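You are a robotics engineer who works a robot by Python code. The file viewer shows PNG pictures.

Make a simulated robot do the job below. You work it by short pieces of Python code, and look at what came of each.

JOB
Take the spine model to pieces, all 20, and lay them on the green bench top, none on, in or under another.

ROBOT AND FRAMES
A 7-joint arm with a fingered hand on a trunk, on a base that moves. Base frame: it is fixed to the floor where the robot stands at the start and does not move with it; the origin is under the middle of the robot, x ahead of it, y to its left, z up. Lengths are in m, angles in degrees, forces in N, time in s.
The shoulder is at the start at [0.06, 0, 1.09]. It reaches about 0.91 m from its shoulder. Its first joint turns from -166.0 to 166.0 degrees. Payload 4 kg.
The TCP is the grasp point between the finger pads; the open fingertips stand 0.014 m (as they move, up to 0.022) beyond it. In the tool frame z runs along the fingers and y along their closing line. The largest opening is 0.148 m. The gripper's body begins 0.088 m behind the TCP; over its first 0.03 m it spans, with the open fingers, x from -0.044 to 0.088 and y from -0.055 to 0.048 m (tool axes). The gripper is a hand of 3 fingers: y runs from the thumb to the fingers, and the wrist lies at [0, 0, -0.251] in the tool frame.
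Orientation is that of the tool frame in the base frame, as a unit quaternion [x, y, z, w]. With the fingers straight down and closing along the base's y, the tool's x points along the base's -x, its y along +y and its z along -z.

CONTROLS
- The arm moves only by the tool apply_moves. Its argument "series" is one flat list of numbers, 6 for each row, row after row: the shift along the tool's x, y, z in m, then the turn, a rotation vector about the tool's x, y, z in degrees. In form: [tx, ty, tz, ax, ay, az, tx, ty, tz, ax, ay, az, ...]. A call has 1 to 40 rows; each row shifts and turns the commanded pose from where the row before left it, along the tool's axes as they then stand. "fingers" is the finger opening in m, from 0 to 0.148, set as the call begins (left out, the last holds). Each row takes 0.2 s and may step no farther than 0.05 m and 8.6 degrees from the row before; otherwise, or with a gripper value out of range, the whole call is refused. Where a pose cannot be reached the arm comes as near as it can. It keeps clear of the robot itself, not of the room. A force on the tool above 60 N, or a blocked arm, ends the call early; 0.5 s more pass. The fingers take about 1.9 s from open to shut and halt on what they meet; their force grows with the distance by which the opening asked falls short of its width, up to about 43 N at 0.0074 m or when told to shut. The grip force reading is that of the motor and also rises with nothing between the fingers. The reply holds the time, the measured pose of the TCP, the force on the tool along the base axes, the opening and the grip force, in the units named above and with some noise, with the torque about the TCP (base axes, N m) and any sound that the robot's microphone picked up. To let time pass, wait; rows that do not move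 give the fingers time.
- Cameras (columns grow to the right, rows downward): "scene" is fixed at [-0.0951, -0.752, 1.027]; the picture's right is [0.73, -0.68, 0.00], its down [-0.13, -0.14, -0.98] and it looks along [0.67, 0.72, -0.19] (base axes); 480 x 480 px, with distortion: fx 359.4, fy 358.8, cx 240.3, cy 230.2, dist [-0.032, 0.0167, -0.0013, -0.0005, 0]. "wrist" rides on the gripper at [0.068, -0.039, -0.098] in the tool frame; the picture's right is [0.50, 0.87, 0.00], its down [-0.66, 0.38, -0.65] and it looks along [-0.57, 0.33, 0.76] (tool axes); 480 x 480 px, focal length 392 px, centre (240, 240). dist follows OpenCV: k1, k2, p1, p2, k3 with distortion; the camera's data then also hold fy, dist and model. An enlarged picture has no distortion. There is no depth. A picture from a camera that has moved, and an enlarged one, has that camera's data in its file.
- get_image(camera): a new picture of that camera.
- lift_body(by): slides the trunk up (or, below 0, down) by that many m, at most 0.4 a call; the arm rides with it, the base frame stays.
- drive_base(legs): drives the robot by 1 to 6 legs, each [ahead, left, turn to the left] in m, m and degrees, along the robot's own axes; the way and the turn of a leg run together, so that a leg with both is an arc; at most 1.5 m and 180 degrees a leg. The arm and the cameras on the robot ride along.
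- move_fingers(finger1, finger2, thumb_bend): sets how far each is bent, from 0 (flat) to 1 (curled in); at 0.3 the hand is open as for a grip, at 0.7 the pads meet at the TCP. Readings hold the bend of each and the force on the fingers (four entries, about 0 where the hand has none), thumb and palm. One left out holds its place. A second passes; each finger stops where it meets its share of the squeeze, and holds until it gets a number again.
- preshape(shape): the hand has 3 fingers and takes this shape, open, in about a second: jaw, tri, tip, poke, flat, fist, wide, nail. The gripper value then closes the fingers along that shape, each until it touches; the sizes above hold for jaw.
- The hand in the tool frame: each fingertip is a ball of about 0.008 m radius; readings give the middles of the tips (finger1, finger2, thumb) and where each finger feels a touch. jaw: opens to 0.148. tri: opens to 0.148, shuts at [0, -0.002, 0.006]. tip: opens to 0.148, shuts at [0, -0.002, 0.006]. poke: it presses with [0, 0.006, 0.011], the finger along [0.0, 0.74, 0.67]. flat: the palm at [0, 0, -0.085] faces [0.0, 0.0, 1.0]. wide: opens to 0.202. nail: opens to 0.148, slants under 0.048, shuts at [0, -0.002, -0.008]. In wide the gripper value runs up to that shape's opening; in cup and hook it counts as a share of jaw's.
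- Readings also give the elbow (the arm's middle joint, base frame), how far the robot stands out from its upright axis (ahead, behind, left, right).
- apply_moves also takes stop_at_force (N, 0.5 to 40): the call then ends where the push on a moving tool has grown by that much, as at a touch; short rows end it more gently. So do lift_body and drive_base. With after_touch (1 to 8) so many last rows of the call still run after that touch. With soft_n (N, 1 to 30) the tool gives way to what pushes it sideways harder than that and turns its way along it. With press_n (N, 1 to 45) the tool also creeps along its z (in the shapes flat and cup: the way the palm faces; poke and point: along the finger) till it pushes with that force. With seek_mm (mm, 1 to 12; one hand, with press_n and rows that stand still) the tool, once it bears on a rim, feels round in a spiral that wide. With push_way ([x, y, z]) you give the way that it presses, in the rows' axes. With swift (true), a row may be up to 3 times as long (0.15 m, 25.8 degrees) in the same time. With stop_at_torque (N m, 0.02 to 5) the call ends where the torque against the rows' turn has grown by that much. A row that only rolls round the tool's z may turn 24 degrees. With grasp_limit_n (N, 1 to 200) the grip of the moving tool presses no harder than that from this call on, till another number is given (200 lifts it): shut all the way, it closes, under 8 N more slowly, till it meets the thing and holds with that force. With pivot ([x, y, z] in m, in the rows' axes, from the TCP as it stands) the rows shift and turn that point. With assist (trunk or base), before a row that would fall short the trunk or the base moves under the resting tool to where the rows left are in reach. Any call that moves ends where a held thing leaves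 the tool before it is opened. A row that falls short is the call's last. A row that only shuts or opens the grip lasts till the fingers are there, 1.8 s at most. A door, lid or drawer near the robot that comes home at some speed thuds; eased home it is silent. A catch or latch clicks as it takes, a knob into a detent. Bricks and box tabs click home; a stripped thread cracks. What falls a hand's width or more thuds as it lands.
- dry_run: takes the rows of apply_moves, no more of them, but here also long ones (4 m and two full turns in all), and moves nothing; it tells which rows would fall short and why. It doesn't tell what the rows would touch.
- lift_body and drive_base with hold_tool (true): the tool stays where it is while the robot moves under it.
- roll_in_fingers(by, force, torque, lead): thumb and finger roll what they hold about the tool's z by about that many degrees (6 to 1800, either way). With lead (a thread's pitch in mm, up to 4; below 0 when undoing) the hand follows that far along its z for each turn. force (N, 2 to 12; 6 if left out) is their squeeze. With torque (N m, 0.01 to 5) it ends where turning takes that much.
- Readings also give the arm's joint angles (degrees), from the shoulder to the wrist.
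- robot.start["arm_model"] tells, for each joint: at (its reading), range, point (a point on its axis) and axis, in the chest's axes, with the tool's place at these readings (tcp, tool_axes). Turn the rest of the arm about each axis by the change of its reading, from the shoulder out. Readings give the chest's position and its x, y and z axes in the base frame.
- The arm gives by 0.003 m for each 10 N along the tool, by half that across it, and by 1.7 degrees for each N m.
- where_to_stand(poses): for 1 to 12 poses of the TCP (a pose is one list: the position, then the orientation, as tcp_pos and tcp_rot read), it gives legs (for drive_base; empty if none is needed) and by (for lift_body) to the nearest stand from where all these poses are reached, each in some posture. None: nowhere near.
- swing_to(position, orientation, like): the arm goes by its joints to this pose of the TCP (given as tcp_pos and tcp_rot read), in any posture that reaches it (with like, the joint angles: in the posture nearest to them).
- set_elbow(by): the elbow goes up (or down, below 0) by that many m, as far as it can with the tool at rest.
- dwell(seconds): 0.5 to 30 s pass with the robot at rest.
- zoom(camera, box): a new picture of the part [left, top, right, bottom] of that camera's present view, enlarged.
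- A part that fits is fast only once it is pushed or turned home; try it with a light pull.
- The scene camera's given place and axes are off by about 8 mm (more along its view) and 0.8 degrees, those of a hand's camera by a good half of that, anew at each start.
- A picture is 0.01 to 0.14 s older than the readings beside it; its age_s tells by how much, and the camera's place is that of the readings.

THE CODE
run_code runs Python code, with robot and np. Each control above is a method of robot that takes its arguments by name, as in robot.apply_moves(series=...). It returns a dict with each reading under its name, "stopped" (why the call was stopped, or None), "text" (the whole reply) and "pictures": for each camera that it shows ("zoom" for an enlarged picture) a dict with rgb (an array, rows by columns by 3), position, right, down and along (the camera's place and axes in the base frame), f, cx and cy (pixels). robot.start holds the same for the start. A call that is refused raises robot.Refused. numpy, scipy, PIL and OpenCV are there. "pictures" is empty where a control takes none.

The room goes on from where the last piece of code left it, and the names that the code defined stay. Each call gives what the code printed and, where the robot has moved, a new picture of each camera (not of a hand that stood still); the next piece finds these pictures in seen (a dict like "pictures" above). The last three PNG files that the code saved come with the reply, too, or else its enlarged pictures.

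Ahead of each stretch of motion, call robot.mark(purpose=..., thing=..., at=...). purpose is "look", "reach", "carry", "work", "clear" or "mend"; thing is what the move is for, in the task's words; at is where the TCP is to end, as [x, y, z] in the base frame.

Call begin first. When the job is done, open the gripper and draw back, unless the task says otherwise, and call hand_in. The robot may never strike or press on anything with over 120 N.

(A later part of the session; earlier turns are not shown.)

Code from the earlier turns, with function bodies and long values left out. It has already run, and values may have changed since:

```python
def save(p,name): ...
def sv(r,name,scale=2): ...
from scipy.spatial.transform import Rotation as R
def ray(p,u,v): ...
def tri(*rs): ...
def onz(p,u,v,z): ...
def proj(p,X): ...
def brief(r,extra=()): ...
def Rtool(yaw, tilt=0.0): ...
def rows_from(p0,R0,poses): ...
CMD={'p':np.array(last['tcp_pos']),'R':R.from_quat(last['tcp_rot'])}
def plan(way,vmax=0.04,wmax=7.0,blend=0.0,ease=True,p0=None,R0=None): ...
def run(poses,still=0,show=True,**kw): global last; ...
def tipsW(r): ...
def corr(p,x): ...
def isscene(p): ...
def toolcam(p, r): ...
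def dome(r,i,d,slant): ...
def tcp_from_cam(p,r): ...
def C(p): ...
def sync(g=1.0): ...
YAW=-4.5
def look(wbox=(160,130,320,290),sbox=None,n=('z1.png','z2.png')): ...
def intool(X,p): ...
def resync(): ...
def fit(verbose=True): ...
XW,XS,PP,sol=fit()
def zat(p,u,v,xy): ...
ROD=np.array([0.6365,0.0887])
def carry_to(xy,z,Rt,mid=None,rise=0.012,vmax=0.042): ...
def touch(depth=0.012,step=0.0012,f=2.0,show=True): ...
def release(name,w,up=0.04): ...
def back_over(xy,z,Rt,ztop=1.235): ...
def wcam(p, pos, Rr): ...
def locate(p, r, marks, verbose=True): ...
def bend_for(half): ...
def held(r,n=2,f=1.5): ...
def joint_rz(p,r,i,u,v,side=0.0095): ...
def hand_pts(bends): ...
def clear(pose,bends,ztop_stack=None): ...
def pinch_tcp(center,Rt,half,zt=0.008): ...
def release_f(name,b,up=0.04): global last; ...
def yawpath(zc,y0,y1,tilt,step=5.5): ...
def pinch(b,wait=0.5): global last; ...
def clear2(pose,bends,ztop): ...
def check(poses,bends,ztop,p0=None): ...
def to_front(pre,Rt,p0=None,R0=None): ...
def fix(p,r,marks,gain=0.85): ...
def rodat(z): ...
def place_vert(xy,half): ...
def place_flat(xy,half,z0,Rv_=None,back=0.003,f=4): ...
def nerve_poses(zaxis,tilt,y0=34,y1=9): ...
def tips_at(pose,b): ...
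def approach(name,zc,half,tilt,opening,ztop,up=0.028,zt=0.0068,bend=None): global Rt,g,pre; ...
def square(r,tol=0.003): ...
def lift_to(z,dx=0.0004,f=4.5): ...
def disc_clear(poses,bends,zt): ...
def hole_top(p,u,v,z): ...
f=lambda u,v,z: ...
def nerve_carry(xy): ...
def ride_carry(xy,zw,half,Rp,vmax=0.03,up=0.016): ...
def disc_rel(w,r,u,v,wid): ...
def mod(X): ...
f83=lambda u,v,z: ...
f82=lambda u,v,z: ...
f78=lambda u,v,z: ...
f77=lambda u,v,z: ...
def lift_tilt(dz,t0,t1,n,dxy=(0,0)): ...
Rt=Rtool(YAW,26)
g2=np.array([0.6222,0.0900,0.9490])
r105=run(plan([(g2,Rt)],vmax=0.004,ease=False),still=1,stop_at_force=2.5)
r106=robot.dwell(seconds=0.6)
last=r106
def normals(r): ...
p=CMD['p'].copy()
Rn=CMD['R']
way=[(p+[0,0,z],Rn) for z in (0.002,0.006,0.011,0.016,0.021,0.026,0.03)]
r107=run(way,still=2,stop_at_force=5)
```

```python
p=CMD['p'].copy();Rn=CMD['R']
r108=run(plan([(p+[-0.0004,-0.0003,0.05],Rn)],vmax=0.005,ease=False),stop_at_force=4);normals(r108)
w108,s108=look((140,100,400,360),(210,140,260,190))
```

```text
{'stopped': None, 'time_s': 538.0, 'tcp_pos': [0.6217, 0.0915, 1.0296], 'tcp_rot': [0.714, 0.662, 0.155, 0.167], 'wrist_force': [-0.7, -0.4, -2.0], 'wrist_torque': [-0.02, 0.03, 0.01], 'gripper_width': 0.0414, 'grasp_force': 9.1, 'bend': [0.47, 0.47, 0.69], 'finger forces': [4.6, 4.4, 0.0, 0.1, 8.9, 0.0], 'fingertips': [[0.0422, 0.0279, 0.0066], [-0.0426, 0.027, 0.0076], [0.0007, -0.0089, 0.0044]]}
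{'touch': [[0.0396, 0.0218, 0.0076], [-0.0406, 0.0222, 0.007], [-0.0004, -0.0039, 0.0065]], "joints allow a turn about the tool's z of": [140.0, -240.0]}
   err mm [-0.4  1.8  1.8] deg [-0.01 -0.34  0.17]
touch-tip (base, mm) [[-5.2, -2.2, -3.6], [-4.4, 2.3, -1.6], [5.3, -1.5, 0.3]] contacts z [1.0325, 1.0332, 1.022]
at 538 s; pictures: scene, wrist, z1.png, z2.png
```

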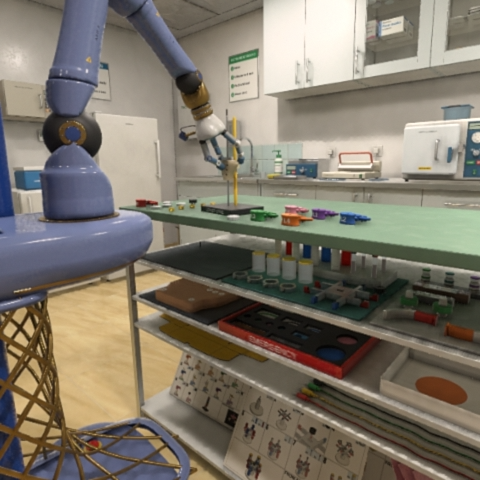

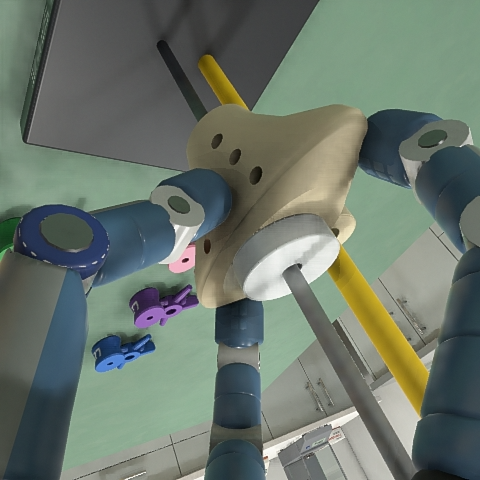

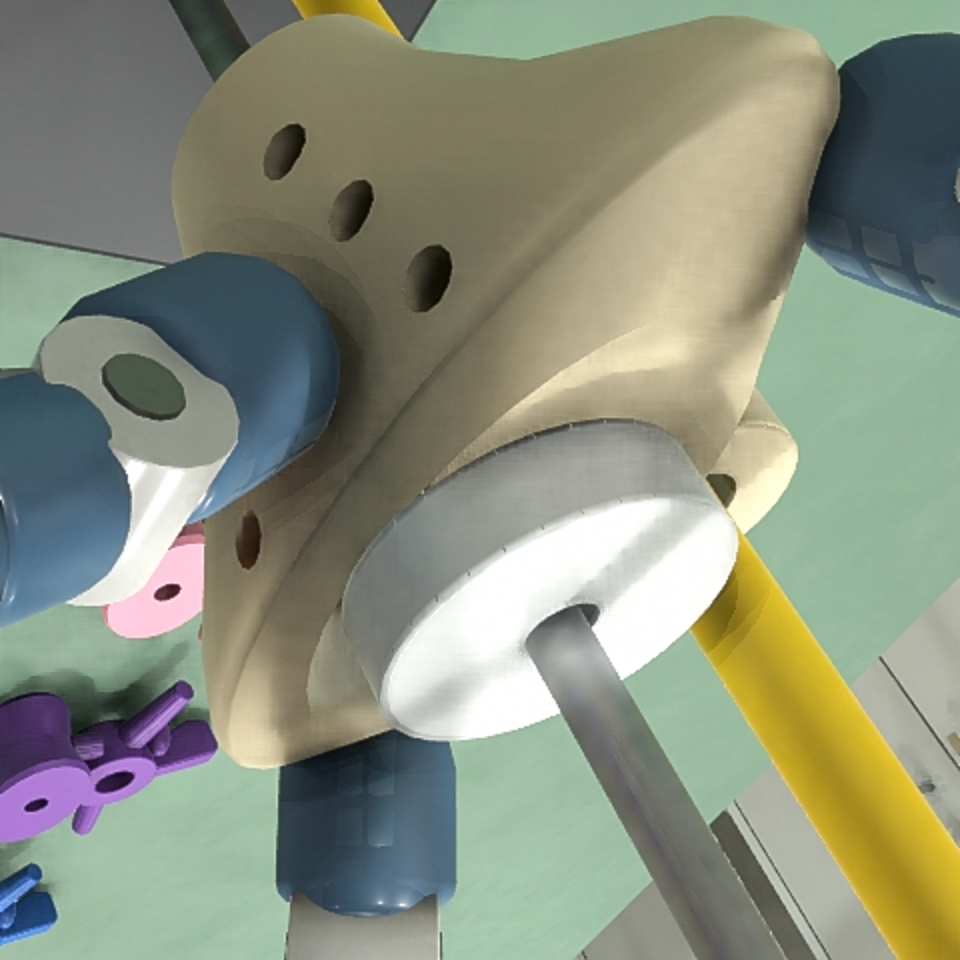

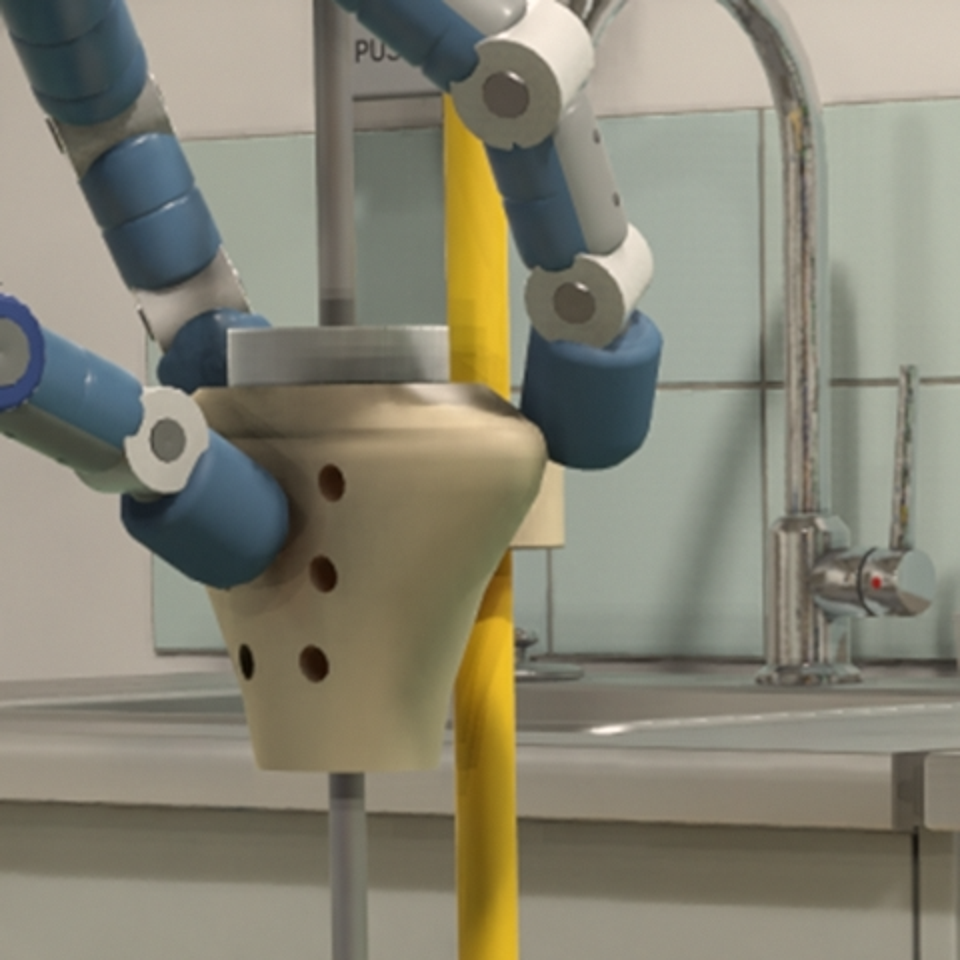

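```python
PV=np.array([0,0.021,0.0078])
p=CMD['p'].copy();Rn=CMD['R']
way=plan([(np.r_[p[0],p[1]-0.0003,1.112],Rn)],vmax=0.005,ease=False)
c=way[-1][0]+Rn.apply(PV)
for k in range(1,11):
    s=k/10;Rk=Rtool(YAW,26-10*s);way.append((c+[0,0,0.04*s]-Rk.apply(PV),Rk))
check(way,(0.47,0.47,0.69),0.9)
r109=run(way,still=2,stop_at_force=5);normals(r109)
w109,s109=look((140,100,400,360),(200,90,260,150))
```

```text
clear mm {'rod': (5.5, 'palm', 4), 'cord': (32.1, 'palm', 0), 'body': (110.8, 'th_2tip', 0), 'proc': (130.1, 'f1_2tip', 0), 'sacrum': (50.8, 'th_2tip', 0), 'plate': (110.8, 'th_2tip', 0), 'table': (129.8, '', 0)}
{'stopped': 'stopped in row 26: the held thing left the tool; the commanded pose is now the measured one', 'time_s': 543.6, 'tcp_pos': [0.6217, 0.0903, 1.1461], 'tcp_rot': [0.725, 0.669, 0.11, 0.119], 'wrist_force': [0.1, 0.4, 0.0], 'wrist_torque': [0.01, -0.03, -0.01], 'gripper_width': 0.0266, 'grasp_force': 0.0, 'bend': [0.52, 0.53, 0.74], 'finger forces': [0.1, 0.1, 0.0, 0.0, 0.5, 0.0], 'fingertips': [[0.0355, 0.0202, 0.007], [-0.0356, 0.0197, 0.006], [-0.0005, -0.0007, 0.0009]]}
{'touch': [None, None, [-0.0009, 0.0014, -0.0066]], "joints allow a turn about the tool's z of": [150.0, -190.0], 'heard': 'thud', 'stopped in row 26': 'the held thing left the tool; the commanded pose is now the measured one'}
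   err mm [-0.4  0.9 -9.8] deg [-0.19 -2.65 -0.1 ]
touch-tip (base, mm) [None, None, [-0.4, -0.4, 7.8]] contacts z [None, None, 1.1528]
at 544 s; pictures: scene, wrist, z1.png, z2.png
```

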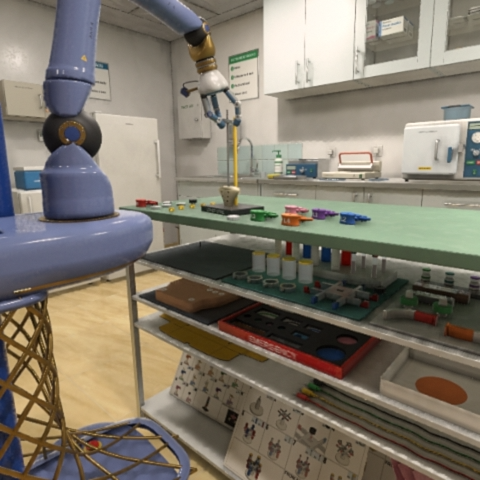

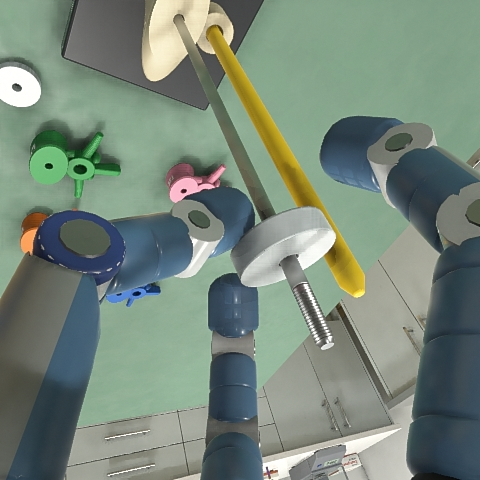

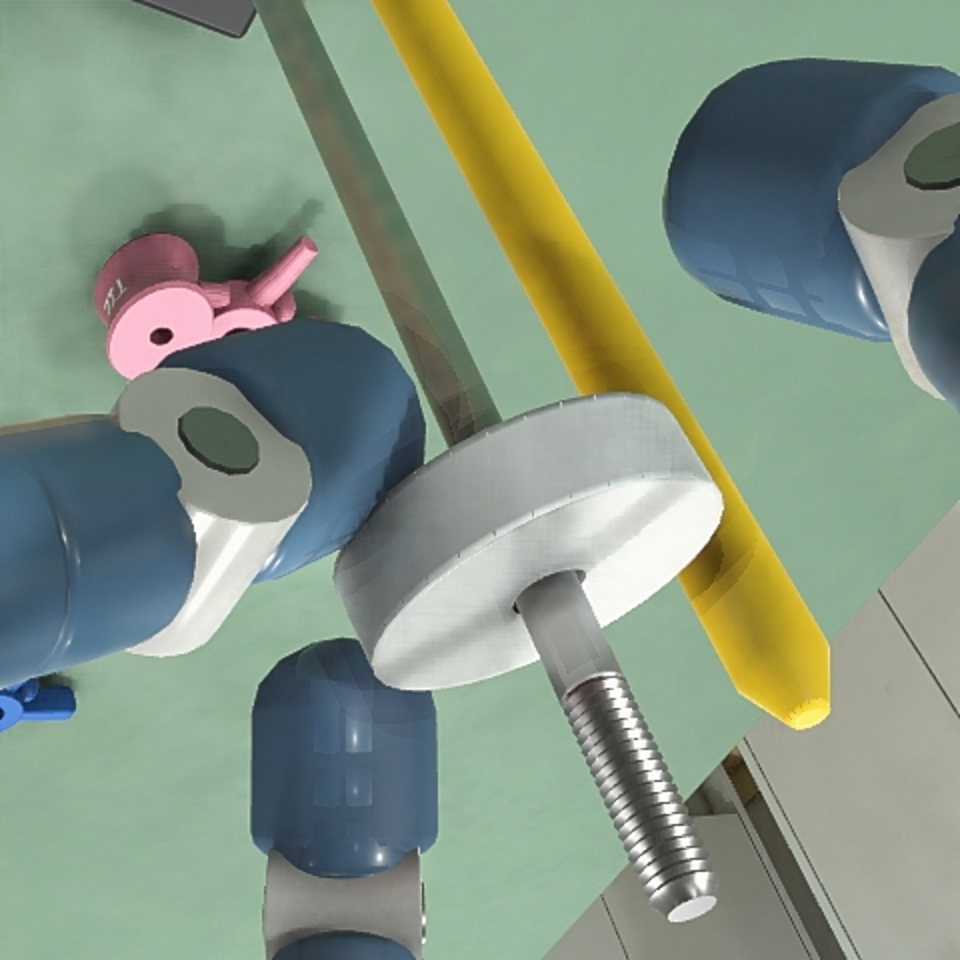

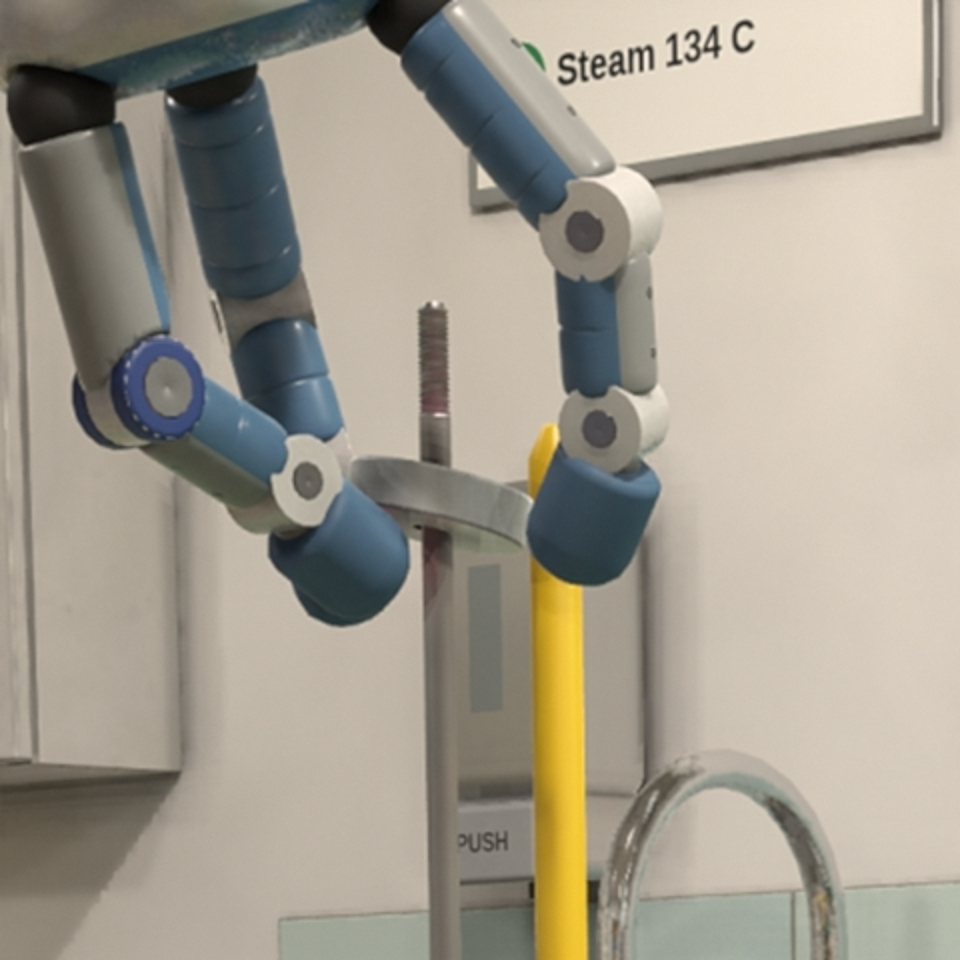

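```python
print('disc centre',zat(s109,440,503,ROD)[2]-0.0027,'rod top',zat(s109,432,302,ROD)[2]-0.0027,'hole top',zat(w109,550,595,ROD)[2]-0.0027)
print(tipsW(r109),CMD)
print('rod in wrist',locate(w109,r109,[(np.r_[PP['rod'][:2],1.191+0.0027],692,908)]))
a,b=look((100,0,300,200),(205,165,265,225))
```

```text
disc centre 1.1548635946435402 rod top 1.1907886724552768 hole top 1.1616934290196514
[[0.6459 0.124  1.1459]
 [0.6394 0.0532 1.1467]
 [0.6213 0.0898 1.145 ]] {'p': array([0.6217, 0.0903, 1.1461]), 'R': Rotation.from_matrix(array([[ 0.0802,  0.9444,  0.3189],
                            [ 0.9968, -0.076 , -0.0254],
                            [ 0.0003,  0.3199, -0.9474]]))}
tcp [0.6203 0.0883 1.1452] shift [-1.3403 -0.9177 -0.9368] res [-0.6 -0.1]
rod in wrist (array([0.6203, 0.0883, 1.1452]), Rotation.from_matrix(array([[ 0.0803,  0.9442,  0.3194],
                            [ 0.9968, -0.0763, -0.025 ],
                            [ 0.0008,  0.3204, -0.9473]])))
at 544 s; pictures: z1.png, z2.png
```

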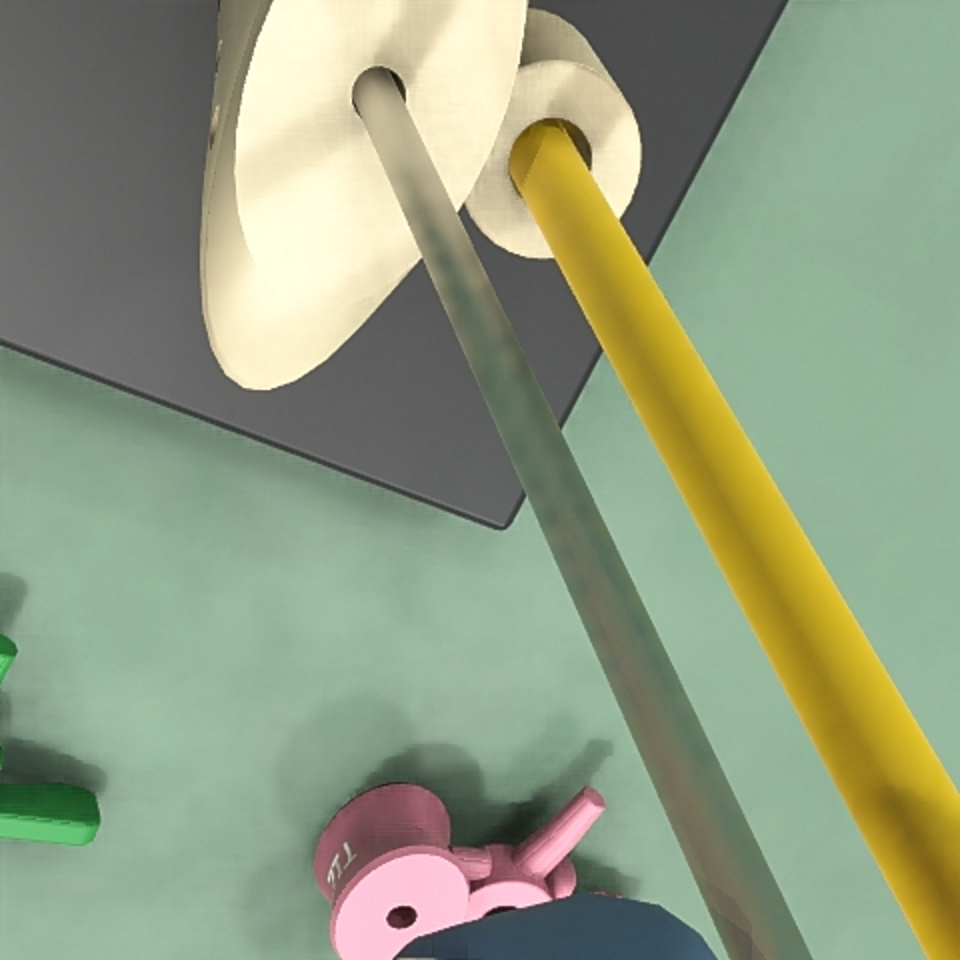

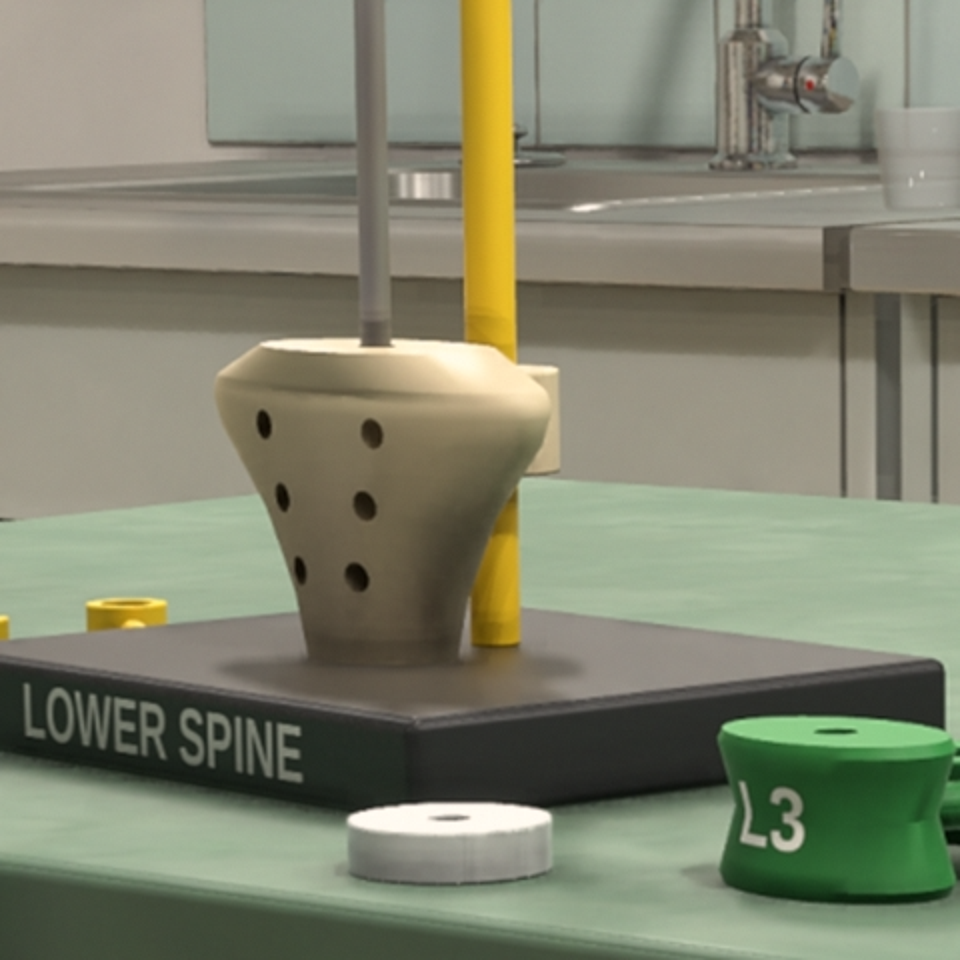

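```python
th=np.array([0,-0.0007,0.0009]);R24=Rtool(YAW,24)
c=CMD['p']+CMD['R'].apply(th)+[0.0026,0.0002,0]
q=c-R24.apply(th)
robot.mark(purpose='mend',thing='sixth disc',at=[float(v) for v in q])
r=run(plan([(q,R24)],vmax=0.002,wmax=1.5,ease=False),stop_at_force=3)
r110=robot.move_fingers(thumb_bend=0.70);last=r110;brief(r110);print(tipsW(r110))
w110,s110=look((140,120,380,360),(200,90,260,150))
```

```text
{'stopped': None, 'time_s': 544.8, 'tcp_pos': [0.6237, 0.0903, 1.1454], 'tcp_rot': [0.719, 0.663, 0.142, 0.153], 'wrist_force': [0.0, 0.3, -0.3], 'wrist_torque': [0.0, -0.02, -0.02], 'gripper_width': 0.0264, 'grasp_force': 0.5, 'bend': [0.52, 0.53, 0.75], 'finger forces': [0.1, 0.1, 0.0, 0.1, 0.5, 0.0], 'fingertips': [[0.0355, 0.0202, 0.007], [-0.0356, 0.0197, 0.006], [-0.0005, -0.0007, 0.0009]]}
{'touch': [None, None, [-0.0013, 0.0016, -0.0064]], "joints allow a turn about the tool's z of": [150.0, -180.0]}
   err mm [-0.5 -0.2 -0.7] deg [ 0.07 -0.1  -0.12]
{'stopped': None, 'time_s': 546.1, 'tcp_pos': [0.6226, 0.0913, 1.1448], 'tcp_rot': [0.719, 0.663, 0.143, 0.153], 'wrist_force': [-2.4, 0.6, -1.4], 'wrist_torque': [-0.01, 0.01, -0.03], 'gripper_width': 0.0306, 'grasp_force': 1.5, 'bend': [0.52, 0.53, 0.7], 'finger forces': [0.0, 0.0, 0.1, 0.1, 2.8, 0.0], 'fingertips': [[0.0355, 0.0202, 0.007], [-0.0356, 0.0197, 0.006], [0.0003, -0.008, 0.0082]]}
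{'mean force': [-1.06, 0.23, -0.62], 'touch': [None, None, [-0.0015, -0.0038, 0.003]]}
[[0.6467 0.125  1.1468]
 [0.6401 0.0542 1.1473]
 [0.6187 0.0919 1.134 ]]
at 546 s; pictures: scene, wrist, z1.png, z2.png
```

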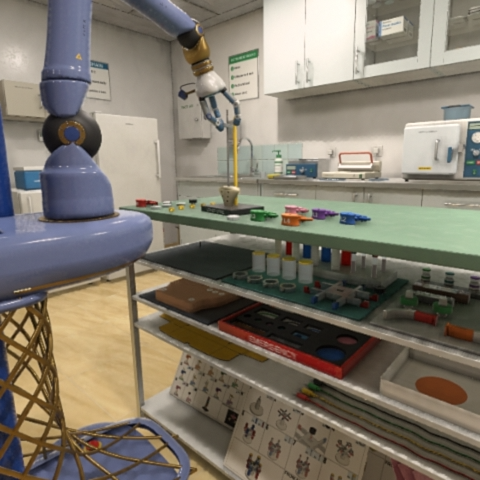

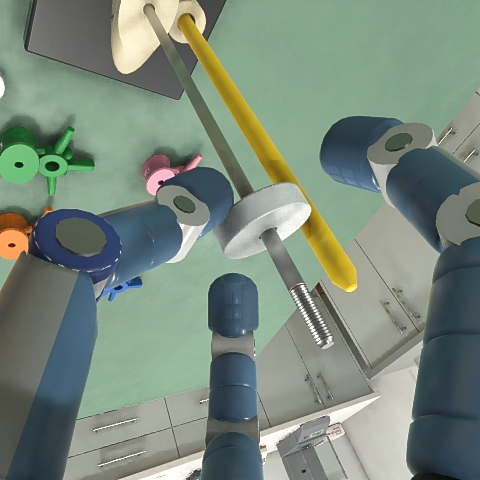

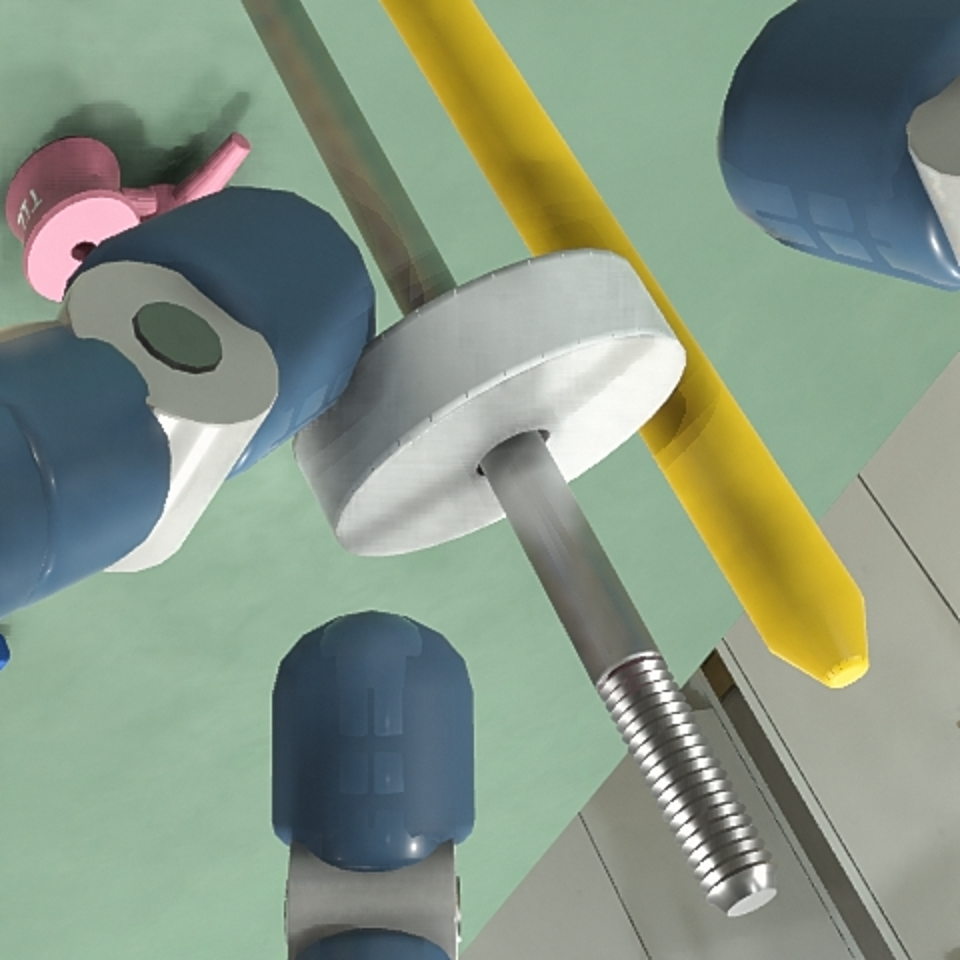

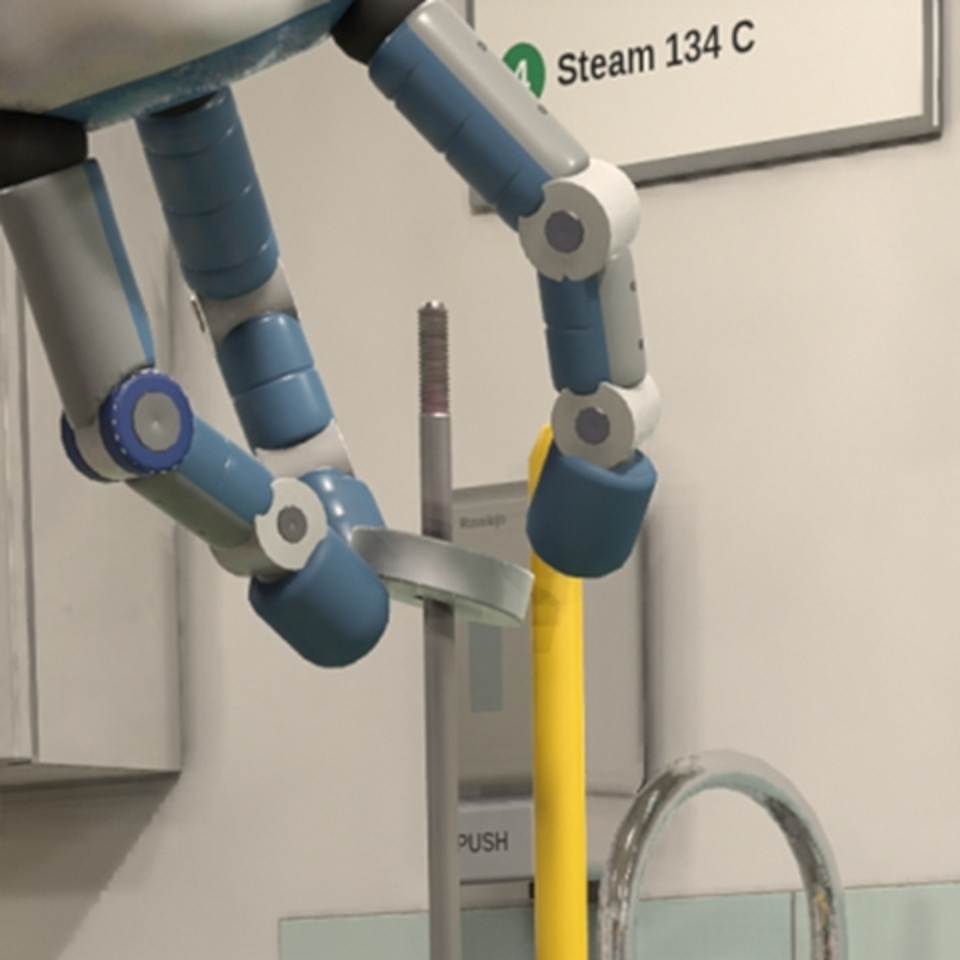

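```python
th=np.array([0,-0.006,0.0055]);R16=Rtool(YAW,16)
c=CMD['p']+CMD['R'].apply(th)+[-0.0004,-0.0006,0]
q=c-R16.apply(th)
r111=run(plan([(q,R16)],vmax=0.002,wmax=1.7,ease=False),still=1,stop_at_force=4);print(tipsW(r111))
w111,s111=look((140,120,380,360),(210,105,255,150))
```

```text
{'stopped': None, 'time_s': 547.8, 'tcp_pos': [0.6244, 0.0904, 1.1446], 'tcp_rot': [0.727, 0.672, 0.098, 0.105], 'wrist_force': [0.2, 0.6, 0.2], 'wrist_torque': [-0.01, 0.0, -0.01], 'gripper_width': 0.0325, 'grasp_force': 0.1, 'bend': [0.52, 0.53, 0.7], 'finger forces': [0.0, 0.1, 0.1, 0.0, 0.1, 0.0], 'fingertips': [[0.0355, 0.0202, 0.007], [-0.0356, 0.0197, 0.006], [0.0006, -0.011, 0.0069]]}
{"joints allow a turn about the tool's z of": [150.0, -190.0]}
   err mm [-0.4  0.6 -1. ] deg [ 0.04 -0.51  0.01]
[[0.6485 0.1241 1.1437]
 [0.6421 0.0533 1.1444]
 [0.6159 0.0917 1.1349]]
at 548 s; pictures: scene, wrist, z1.png, z2.png
```

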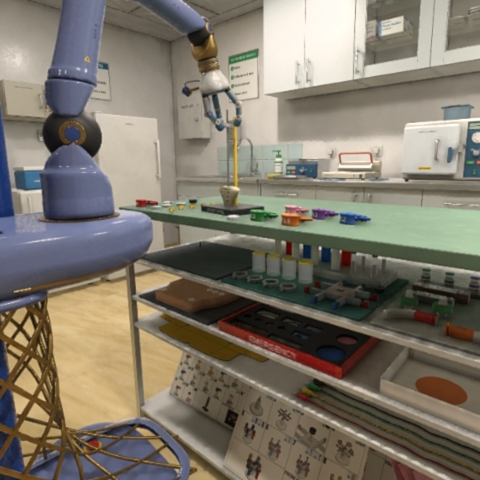

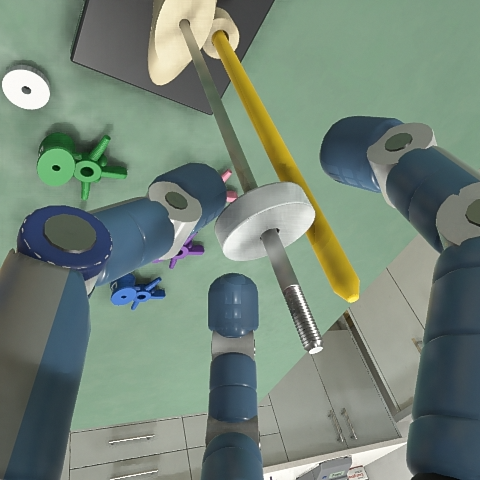

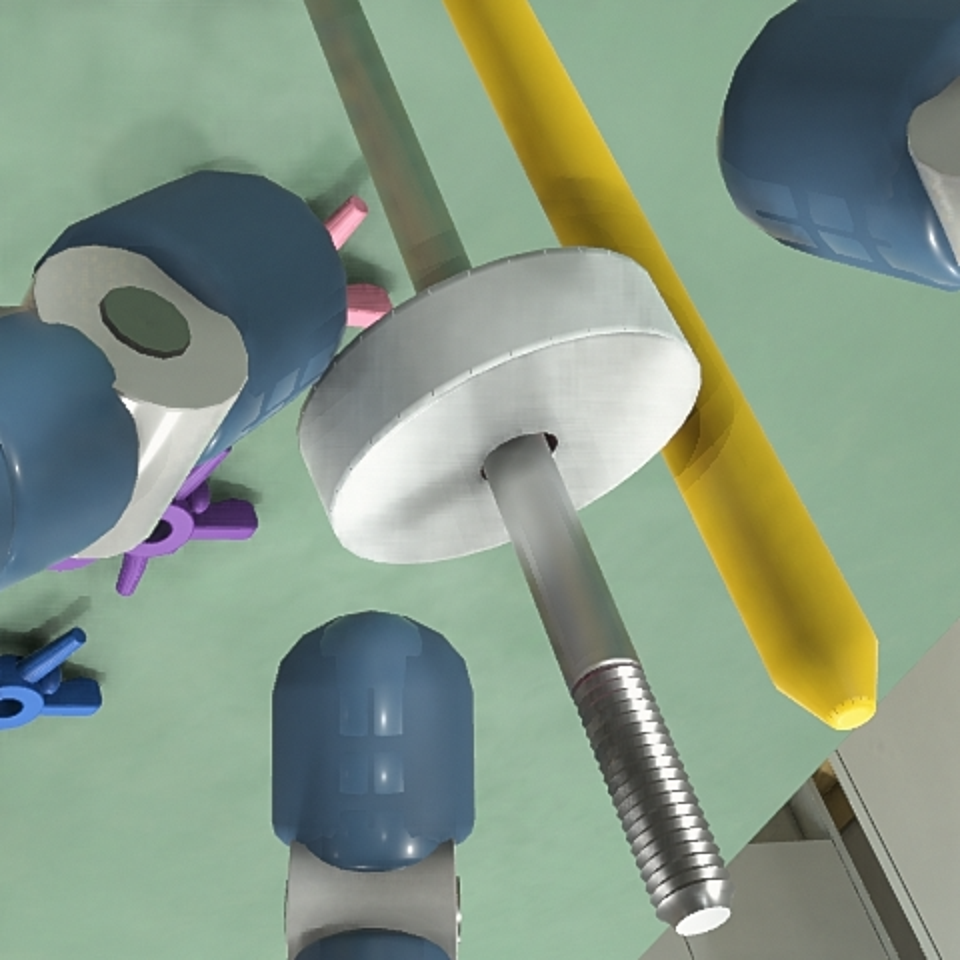

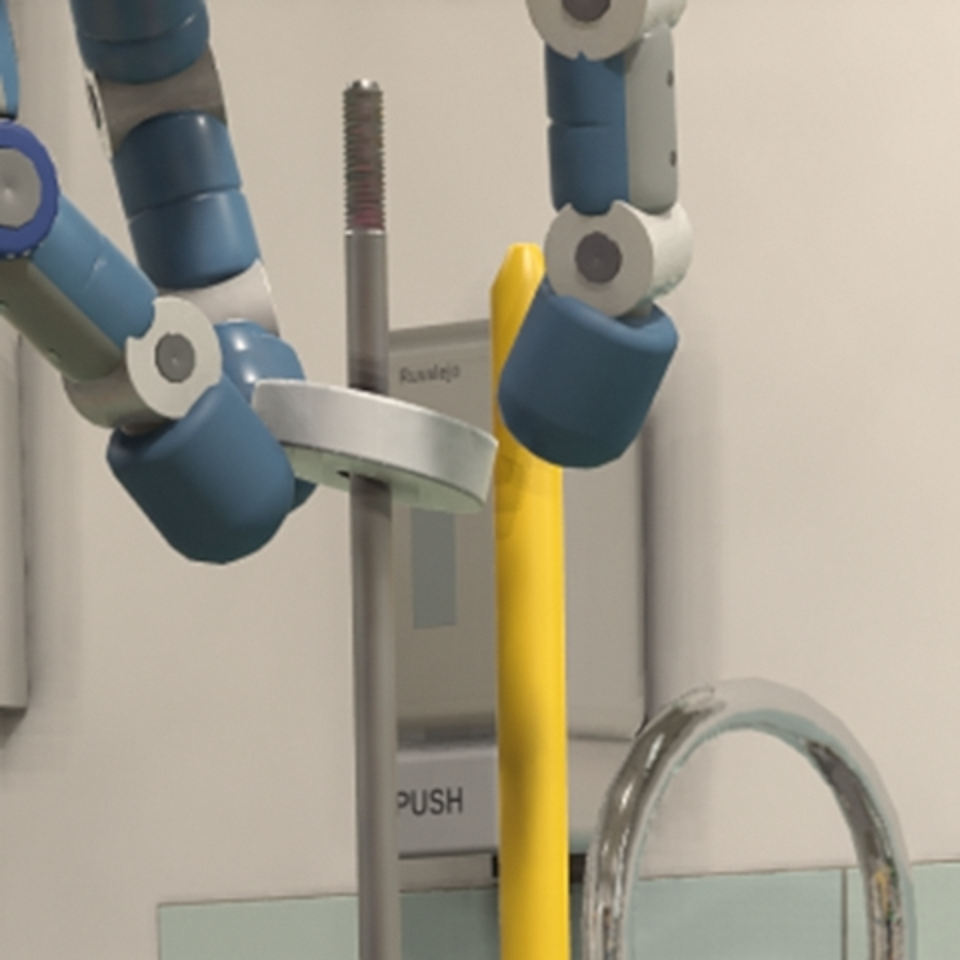

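```python
r112=pinch(0.63);print(square(r112));normals(r112);print(tipsW(r112))
w112,s112=look((140,120,380,360),(210,105,255,150))
```

```text
{'stopped': None, 'time_s': 549.1, 'tcp_pos': [0.6245, 0.0905, 1.1441], 'tcp_rot': [0.727, 0.672, 0.098, 0.105], 'wrist_force': [0.5, 0.5, -0.1], 'wrist_torque': [0.01, 0.0, 0.0], 'gripper_width': 0.0174, 'grasp_force': 3.5, 'bend': [0.59, 0.59, 0.69], 'finger forces': [2.7, 2.5, 0.0, 0.0, 2.3, 0.0], 'fingertips': [[0.0243, 0.0127, 0.0067], [-0.0242, 0.0132, 0.0073], [0.0005, -0.0109, 0.0067]]}
{'mean force': [-1.38, 0.16, -0.88], 'touch': [[0.0178, 0.0131, 0.0072], [-0.0182, 0.0125, 0.0057], [-0.0002, -0.0032, 0.0034]]}
touch offsets [[0.4, 0.5], [-0.7, -1.6]]
False
touch-tip (base, mm) [[0.0, -6.5, -0.4], [-0.7, 6.1, 1.3], [6.4, -1.2, 5.4]] contacts z [1.1409, 1.1422, 1.1399]
[[0.6404 0.1136 1.1413]
 [0.6373 0.0652 1.1408]
 [0.616  0.0917 1.1346]]
at 549 s; pictures: scene, wrist, z1.png, z2.png
```

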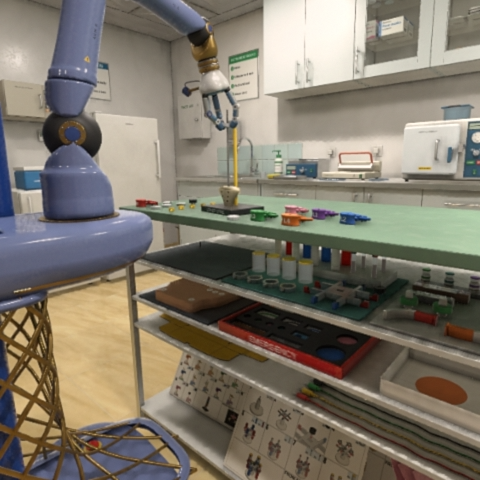

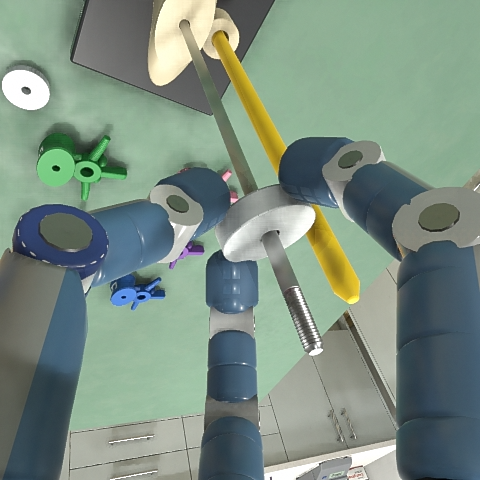

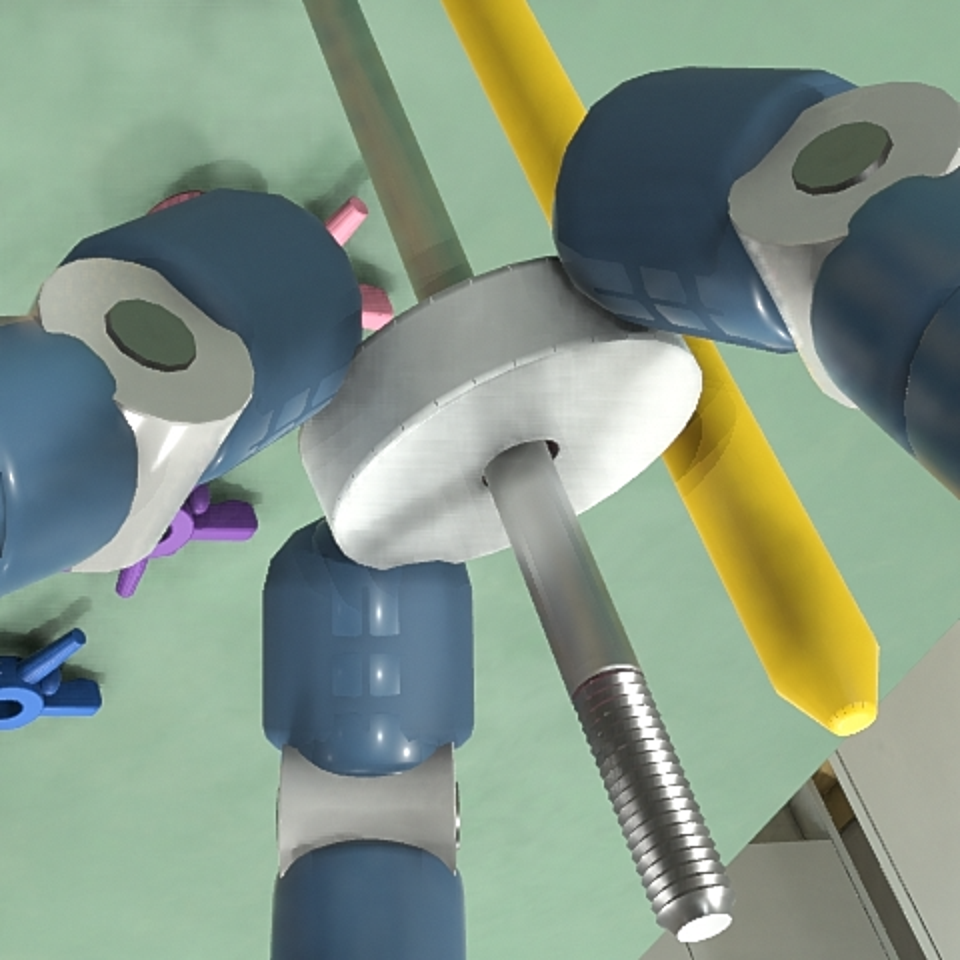

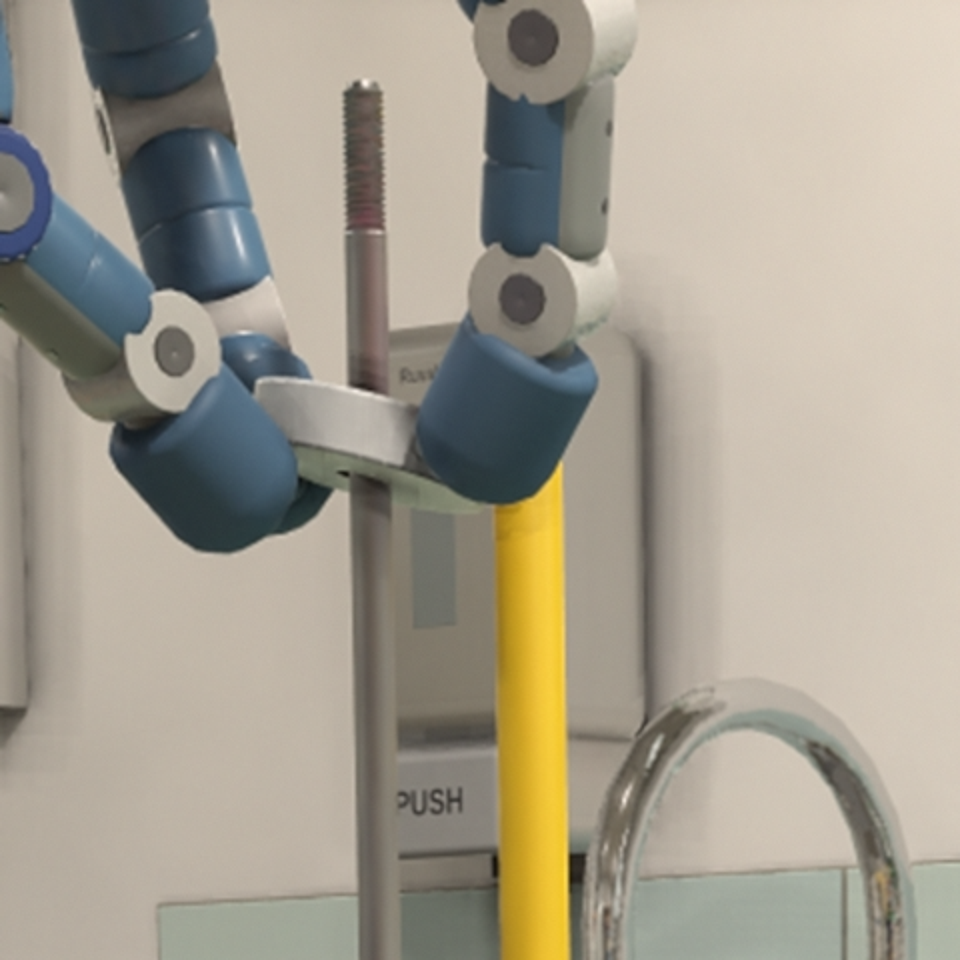

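```python
r=robot.dwell(seconds=0.5);brief(r)
if min(r['finger forces'][:2])>2.5:
    r=robot.move_fingers(thumb_bend=0.57);brief(r)
    if min(r['finger forces'][:2])<3.5: r=pinch(0.63)
r113=r;last=r;print(square(r));normals(r)
w113,s113=look((140,120,380,360),(210,105,255,150))
```

```text
{'stopped': None, 'time_s': 549.6, 'tcp_pos': [0.6241, 0.0904, 1.1442], 'tcp_rot': [0.728, 0.67, 0.097, 0.106], 'wrist_force': [-0.4, 0.3, -0.4], 'wrist_torque': [-0.02, 0.0, -0.02], 'gripper_width': 0.0165, 'grasp_force': 4.5, 'bend': [0.6, 0.59, 0.7], 'finger forces': [3.1, 3.3, 0.0, 0.0, 2.8, 0.0], 'fingertips': [[0.0243, 0.0127, 0.0067], [-0.0242, 0.0132, 0.0073], [-0.0003, -0.0079, 0.0073]]}
{'mean force': [-0.12, 0.4, -0.09], 'touch': [[0.0179, 0.0126, 0.0079], [-0.0184, 0.0131, 0.0075], [-0.0004, -0.0042, 0.0034]]}
{'stopped': None, 'time_s': 550.6, 'tcp_pos': [0.6245, 0.0904, 1.1443], 'tcp_rot': [0.728, 0.67, 0.097, 0.106], 'wrist_force': [0.8, -0.1, -0.1], 'wrist_torque': [0.03, -0.02, 0.01], 'gripper_width': 0.0254, 'grasp_force': 2.9, 'bend': [0.6, 0.59, 0.63], 'finger forces': [3.0, 2.9, 0.0, 0.0, 0.1, 0.1], 'fingertips': [[0.024, 0.0119, 0.0061], [-0.0242, 0.0132, 0.0073], [-0.0006, -0.0203, 0.0043]]}
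{'mean force': [0.55, 0.13, -0.34], 'touch': [[0.0179, 0.0134, 0.0068], [-0.0175, 0.0123, 0.0057], None]}
{'stopped': None, 'time_s': 551.4, 'tcp_pos': [0.6241, 0.0904, 1.1444], 'tcp_rot': [0.728, 0.67, 0.097, 0.106], 'wrist_force': [-0.1, -0.8, -0.7], 'wrist_torque': [0.01, 0.02, 0.01], 'gripper_width': 0.0383, 'grasp_force': 5.6, 'bend': [0.59, 0.6, 0.57], 'finger forces': [5.9, 6.0, 0.0, 0.0, 0.1, 0.0], 'fingertips': [[0.0237, 0.0139, 0.0076], [-0.0231, 0.0127, 0.0072], [-0.0007, -0.0335, 0.0075]]}
{'mean force': [0.82, 0.13, -0.02], 'touch': [[0.0172, 0.0144, 0.0077], [-0.0173, 0.0129, 0.006], None]}
touch offsets [[0.5, 0.1], [0.2, -1.2]]
True
touch-tip (base, mm) [[-0.0, -6.5, 0.1], [0.3, 5.8, 1.2], None] contacts z [1.1411, 1.1423, None]
at 551 s; pictures: scene, wrist, z1.png, z2.png
```

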